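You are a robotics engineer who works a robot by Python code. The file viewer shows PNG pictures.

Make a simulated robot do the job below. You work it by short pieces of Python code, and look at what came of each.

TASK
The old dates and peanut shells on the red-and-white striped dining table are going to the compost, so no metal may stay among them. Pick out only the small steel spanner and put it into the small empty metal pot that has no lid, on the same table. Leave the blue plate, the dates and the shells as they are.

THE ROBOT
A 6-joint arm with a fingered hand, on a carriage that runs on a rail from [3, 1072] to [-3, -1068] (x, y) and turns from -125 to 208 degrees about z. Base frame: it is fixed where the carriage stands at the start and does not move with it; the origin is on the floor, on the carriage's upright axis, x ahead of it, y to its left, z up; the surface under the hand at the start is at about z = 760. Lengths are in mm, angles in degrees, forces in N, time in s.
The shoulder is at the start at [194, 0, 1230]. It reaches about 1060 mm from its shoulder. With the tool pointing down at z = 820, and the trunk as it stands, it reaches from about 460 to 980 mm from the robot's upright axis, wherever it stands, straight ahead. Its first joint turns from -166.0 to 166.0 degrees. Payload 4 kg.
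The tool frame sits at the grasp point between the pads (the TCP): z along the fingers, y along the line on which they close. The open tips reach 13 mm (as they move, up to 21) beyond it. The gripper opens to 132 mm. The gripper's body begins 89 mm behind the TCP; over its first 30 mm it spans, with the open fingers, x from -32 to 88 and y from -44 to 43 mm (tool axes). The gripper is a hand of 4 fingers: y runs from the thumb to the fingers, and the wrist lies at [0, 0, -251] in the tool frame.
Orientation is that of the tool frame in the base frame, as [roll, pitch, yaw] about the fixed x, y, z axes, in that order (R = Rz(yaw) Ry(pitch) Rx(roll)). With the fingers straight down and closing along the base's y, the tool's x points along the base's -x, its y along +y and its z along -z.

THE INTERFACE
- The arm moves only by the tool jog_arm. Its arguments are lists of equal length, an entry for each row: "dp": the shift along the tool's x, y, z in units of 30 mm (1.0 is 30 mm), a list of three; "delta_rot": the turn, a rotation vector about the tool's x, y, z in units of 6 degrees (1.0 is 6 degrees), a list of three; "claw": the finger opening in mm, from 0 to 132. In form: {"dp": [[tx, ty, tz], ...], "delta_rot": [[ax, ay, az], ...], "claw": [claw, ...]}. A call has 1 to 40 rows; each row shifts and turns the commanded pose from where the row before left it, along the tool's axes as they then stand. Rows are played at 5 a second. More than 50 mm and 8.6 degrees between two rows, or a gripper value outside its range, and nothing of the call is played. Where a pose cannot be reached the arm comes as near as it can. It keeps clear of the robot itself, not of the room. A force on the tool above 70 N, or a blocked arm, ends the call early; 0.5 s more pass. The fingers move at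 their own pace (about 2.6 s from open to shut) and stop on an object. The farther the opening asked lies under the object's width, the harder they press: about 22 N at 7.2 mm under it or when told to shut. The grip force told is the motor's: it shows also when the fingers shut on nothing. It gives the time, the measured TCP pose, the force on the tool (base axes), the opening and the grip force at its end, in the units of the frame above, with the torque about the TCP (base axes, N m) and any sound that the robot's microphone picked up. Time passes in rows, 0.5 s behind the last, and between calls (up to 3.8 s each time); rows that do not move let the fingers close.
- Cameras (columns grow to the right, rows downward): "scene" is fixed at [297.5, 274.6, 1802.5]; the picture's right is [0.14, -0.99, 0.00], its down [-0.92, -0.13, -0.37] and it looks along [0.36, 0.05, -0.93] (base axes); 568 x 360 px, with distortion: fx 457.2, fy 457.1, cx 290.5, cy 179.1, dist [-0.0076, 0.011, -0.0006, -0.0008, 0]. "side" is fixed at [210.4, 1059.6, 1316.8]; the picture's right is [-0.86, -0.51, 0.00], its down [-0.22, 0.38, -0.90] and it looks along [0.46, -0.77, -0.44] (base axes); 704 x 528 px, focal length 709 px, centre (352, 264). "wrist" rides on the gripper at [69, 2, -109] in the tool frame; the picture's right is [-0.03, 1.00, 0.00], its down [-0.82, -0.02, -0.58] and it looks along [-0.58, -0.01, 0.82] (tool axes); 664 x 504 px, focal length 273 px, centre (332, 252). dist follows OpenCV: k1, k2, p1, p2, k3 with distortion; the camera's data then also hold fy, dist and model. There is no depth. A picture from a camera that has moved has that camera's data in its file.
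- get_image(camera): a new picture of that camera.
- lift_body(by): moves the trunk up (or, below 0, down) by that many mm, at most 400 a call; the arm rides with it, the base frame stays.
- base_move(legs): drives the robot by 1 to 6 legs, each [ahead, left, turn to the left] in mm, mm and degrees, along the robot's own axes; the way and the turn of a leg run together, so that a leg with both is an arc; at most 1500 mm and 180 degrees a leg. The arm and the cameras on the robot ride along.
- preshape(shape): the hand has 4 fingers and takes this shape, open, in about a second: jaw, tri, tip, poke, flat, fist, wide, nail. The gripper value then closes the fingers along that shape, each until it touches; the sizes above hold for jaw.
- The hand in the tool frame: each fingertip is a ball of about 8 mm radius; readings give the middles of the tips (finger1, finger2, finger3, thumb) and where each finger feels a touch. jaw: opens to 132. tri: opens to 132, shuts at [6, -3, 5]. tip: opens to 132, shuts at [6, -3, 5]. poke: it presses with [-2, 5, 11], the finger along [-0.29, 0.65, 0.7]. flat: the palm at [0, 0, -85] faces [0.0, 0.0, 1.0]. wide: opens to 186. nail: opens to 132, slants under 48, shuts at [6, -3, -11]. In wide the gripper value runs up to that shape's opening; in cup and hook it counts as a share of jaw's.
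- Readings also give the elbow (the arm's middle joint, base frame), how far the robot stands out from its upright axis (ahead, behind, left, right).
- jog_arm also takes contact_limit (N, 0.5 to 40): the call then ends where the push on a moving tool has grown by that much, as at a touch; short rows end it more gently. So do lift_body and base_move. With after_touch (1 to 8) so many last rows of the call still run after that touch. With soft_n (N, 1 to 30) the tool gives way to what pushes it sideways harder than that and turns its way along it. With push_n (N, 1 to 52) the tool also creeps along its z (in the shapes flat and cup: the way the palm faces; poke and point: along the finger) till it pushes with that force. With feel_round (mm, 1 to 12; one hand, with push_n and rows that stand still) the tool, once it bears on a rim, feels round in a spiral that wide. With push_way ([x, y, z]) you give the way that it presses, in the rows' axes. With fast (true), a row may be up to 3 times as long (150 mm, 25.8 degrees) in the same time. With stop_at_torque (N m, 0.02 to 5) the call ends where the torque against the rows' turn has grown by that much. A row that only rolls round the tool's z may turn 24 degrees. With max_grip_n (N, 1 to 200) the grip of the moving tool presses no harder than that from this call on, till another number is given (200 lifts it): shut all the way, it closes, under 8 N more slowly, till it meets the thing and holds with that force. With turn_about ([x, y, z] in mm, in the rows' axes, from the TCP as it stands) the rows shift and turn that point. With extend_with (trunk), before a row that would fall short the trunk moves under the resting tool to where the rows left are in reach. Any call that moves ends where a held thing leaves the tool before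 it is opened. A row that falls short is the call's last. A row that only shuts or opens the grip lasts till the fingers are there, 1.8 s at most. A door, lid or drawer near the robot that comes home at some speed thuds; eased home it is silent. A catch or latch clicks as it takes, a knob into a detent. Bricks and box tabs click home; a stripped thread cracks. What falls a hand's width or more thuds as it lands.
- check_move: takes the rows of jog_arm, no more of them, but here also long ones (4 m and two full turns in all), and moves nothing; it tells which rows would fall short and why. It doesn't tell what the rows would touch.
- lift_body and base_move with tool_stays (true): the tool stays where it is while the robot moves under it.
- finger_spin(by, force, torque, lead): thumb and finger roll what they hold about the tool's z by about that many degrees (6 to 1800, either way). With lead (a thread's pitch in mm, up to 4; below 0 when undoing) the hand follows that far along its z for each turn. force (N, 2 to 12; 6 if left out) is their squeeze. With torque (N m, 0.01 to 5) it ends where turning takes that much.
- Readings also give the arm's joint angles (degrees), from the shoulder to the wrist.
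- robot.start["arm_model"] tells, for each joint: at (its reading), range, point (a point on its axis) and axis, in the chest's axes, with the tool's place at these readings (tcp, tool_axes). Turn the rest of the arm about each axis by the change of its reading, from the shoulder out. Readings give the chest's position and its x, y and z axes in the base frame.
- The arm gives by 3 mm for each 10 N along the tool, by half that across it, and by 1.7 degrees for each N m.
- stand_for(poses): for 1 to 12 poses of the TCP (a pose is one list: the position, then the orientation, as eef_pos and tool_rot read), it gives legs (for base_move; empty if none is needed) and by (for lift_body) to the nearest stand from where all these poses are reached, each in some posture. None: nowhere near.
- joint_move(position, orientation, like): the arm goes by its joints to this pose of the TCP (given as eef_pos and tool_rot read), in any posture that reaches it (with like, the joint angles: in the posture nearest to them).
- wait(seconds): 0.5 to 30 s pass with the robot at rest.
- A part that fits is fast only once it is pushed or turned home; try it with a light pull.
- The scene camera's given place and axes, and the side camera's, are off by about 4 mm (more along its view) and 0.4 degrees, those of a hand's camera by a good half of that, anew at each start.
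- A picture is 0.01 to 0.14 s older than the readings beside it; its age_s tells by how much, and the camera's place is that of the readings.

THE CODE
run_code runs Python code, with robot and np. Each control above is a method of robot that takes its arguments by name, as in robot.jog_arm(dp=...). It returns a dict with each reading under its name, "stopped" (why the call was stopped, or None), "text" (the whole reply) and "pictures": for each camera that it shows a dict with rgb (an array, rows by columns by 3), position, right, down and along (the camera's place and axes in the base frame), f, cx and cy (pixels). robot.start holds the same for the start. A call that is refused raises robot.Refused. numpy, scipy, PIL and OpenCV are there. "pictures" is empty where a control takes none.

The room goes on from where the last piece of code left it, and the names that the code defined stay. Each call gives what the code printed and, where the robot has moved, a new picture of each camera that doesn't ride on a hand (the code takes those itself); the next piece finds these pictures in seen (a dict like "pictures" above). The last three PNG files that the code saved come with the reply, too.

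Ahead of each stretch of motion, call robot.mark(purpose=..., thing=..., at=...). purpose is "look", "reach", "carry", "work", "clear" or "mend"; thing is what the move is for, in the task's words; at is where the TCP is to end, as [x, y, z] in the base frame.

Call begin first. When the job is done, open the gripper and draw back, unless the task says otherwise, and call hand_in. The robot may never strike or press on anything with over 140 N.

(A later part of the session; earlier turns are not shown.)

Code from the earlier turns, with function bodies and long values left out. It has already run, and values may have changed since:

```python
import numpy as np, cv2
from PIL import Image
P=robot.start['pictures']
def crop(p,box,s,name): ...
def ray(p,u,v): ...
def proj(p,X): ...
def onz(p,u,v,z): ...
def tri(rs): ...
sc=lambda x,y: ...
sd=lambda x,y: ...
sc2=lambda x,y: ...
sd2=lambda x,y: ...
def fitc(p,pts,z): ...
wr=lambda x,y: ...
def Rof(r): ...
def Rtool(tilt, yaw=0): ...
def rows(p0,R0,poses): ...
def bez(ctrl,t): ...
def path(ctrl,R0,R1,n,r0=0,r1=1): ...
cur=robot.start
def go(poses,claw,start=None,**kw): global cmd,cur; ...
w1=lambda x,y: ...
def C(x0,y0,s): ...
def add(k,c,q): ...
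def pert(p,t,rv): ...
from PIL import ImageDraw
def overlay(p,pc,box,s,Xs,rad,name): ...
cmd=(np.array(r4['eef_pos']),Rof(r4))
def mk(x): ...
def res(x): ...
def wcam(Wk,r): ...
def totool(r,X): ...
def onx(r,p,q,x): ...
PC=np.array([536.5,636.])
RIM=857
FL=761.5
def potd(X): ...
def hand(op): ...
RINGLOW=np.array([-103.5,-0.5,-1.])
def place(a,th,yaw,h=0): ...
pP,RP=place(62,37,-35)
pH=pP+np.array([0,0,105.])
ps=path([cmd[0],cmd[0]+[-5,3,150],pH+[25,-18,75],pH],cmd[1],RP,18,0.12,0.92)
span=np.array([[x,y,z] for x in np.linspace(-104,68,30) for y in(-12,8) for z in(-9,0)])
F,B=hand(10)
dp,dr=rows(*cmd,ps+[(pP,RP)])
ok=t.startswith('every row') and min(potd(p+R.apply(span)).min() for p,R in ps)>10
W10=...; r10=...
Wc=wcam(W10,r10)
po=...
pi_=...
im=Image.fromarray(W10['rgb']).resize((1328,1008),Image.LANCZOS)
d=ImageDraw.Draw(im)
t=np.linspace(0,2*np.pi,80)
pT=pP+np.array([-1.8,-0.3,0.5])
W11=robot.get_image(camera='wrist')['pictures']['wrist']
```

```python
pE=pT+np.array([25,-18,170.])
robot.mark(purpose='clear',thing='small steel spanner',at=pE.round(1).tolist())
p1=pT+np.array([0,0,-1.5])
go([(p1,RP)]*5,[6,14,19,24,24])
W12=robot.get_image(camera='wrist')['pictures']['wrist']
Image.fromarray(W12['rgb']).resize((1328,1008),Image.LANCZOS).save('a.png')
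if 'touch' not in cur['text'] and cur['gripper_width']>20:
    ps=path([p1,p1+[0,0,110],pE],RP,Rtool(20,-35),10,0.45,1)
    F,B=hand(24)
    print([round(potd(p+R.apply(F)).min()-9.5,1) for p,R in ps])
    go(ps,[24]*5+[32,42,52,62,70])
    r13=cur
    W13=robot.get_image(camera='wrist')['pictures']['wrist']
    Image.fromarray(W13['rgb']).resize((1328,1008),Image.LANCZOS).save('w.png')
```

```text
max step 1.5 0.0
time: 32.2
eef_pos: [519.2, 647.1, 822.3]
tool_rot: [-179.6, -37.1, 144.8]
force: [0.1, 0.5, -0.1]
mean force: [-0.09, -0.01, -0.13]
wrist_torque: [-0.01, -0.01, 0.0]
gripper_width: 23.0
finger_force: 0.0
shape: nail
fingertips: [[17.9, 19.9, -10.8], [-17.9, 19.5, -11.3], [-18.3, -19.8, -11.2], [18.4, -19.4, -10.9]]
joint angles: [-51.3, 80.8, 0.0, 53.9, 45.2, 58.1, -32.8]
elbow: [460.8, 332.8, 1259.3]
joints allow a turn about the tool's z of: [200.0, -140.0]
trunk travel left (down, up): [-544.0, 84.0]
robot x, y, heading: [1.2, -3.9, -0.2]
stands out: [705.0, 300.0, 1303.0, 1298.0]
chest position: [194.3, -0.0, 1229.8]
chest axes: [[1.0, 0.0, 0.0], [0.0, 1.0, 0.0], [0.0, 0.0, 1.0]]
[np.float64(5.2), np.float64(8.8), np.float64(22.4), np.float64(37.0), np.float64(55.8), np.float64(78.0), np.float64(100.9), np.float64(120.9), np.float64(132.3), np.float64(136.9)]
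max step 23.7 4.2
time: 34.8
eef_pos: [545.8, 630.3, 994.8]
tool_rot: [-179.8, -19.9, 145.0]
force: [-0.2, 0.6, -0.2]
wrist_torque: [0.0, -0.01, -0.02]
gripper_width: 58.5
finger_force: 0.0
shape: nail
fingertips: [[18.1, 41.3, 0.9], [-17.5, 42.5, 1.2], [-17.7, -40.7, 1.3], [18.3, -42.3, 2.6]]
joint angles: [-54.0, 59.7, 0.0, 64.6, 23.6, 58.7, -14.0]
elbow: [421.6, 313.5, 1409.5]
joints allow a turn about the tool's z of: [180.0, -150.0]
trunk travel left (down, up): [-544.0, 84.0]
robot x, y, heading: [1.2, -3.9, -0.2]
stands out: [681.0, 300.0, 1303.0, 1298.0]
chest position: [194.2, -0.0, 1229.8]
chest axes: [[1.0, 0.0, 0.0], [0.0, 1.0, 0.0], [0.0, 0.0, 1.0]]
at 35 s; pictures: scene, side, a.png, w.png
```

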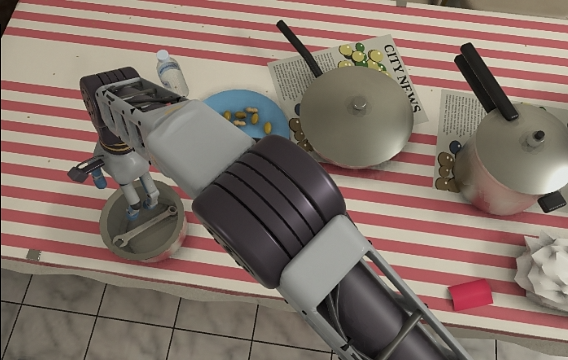

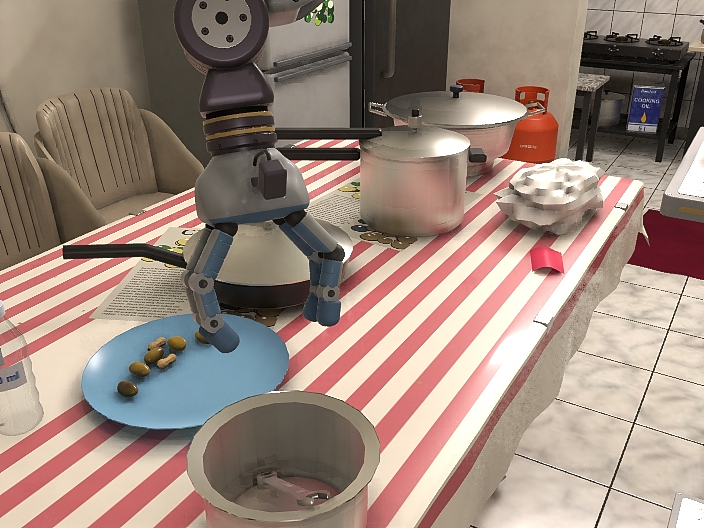

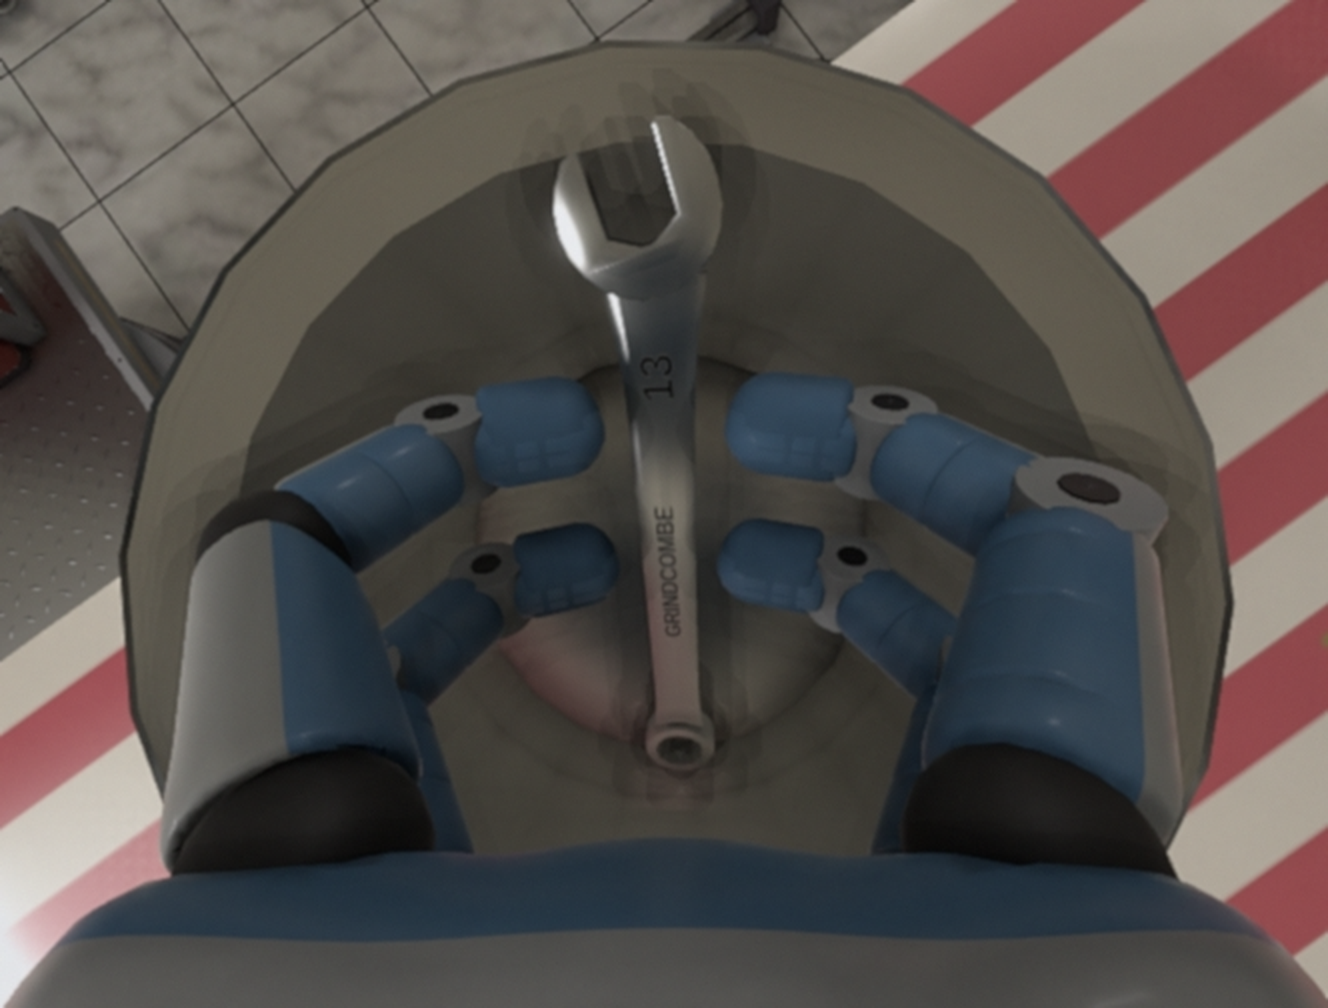

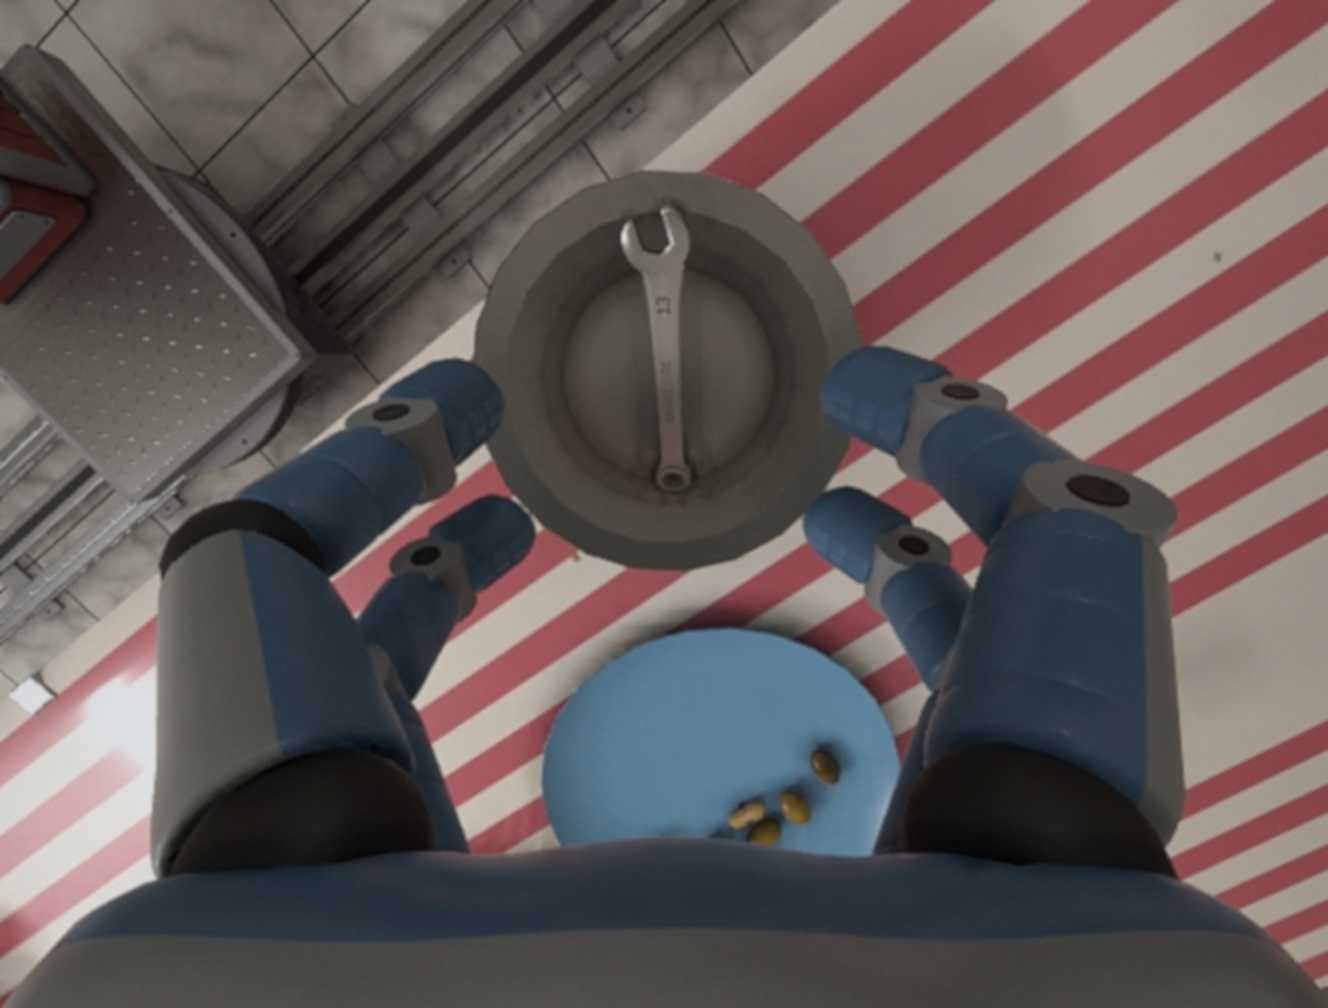

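```python
SF=robot.get_image(camera='side')['pictures']['side'];CF=robot.get_image(camera='scene')['pictures']['scene']
def two(a,b,box,s,name):
    A=[Image.fromarray(p['rgb']).crop(box) for p in(a,b)];A=[i.resize((i.width*s,i.height*s),Image.LANCZOS) for i in A]
    im=Image.new('RGB',(A[0].width*2,A[0].height));im.paste(A[0],(0,0));im.paste(A[1],(A[0].width,0));im.save(name)
two(P['side'],SF,(70,300,390,528),3,'a.png')
crop(CF,(85,165,205,275),8,'b.png')
Wc=wcam(W13,r13)
for k,a,b in[('13',(663,305),(657,377)),('tipR',(662,209),(654,124)),('ring',(674,477),(680,746))]:
    X,e=tri([ray(Wc,*w1(*a)),ray(wcam(W12,{'tool_rot':[-179.6,-37.1,144.8]}),*w1(*b))]);print(k,X,e,round(np.linalg.norm(X[:2]-[535,636]),1))
```

```text
13 [500.5 657.6 834.4] [0.0, 0.0] 40.7
tipR [470.7 679.6 859.6] [0.1, 0.1] 77.7
ring [582.  604.9 789.3] [0.2, 0.2] 56.4
at 35 s; pictures: a.png, b.png
```

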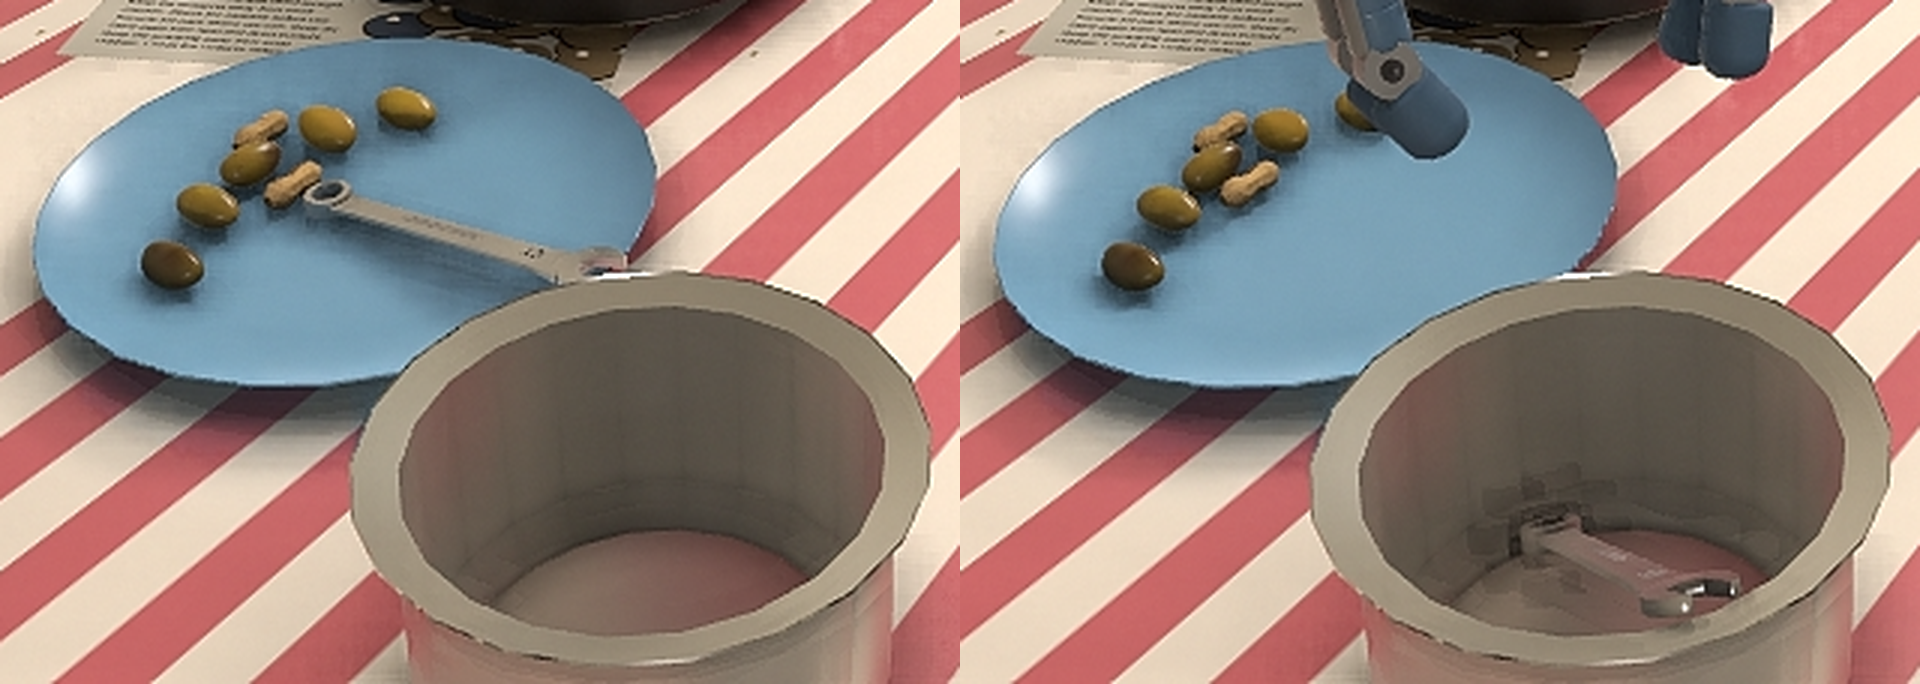

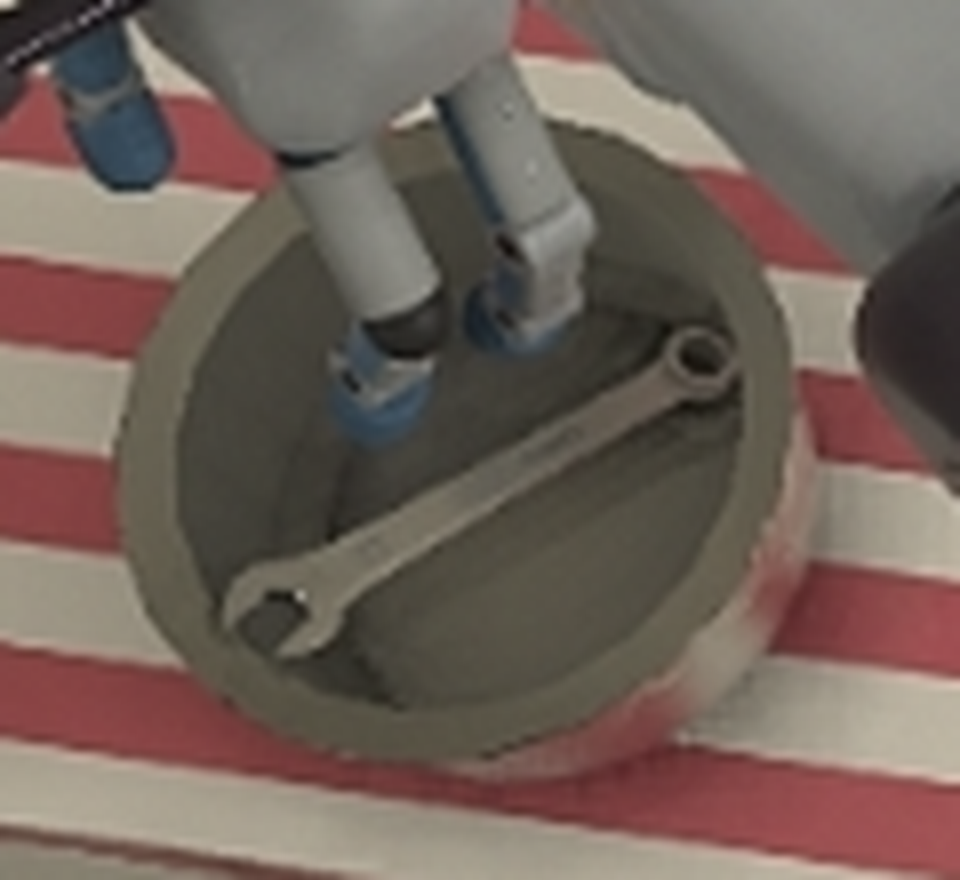

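Request:
hand_in()

```text
Handed in.
```

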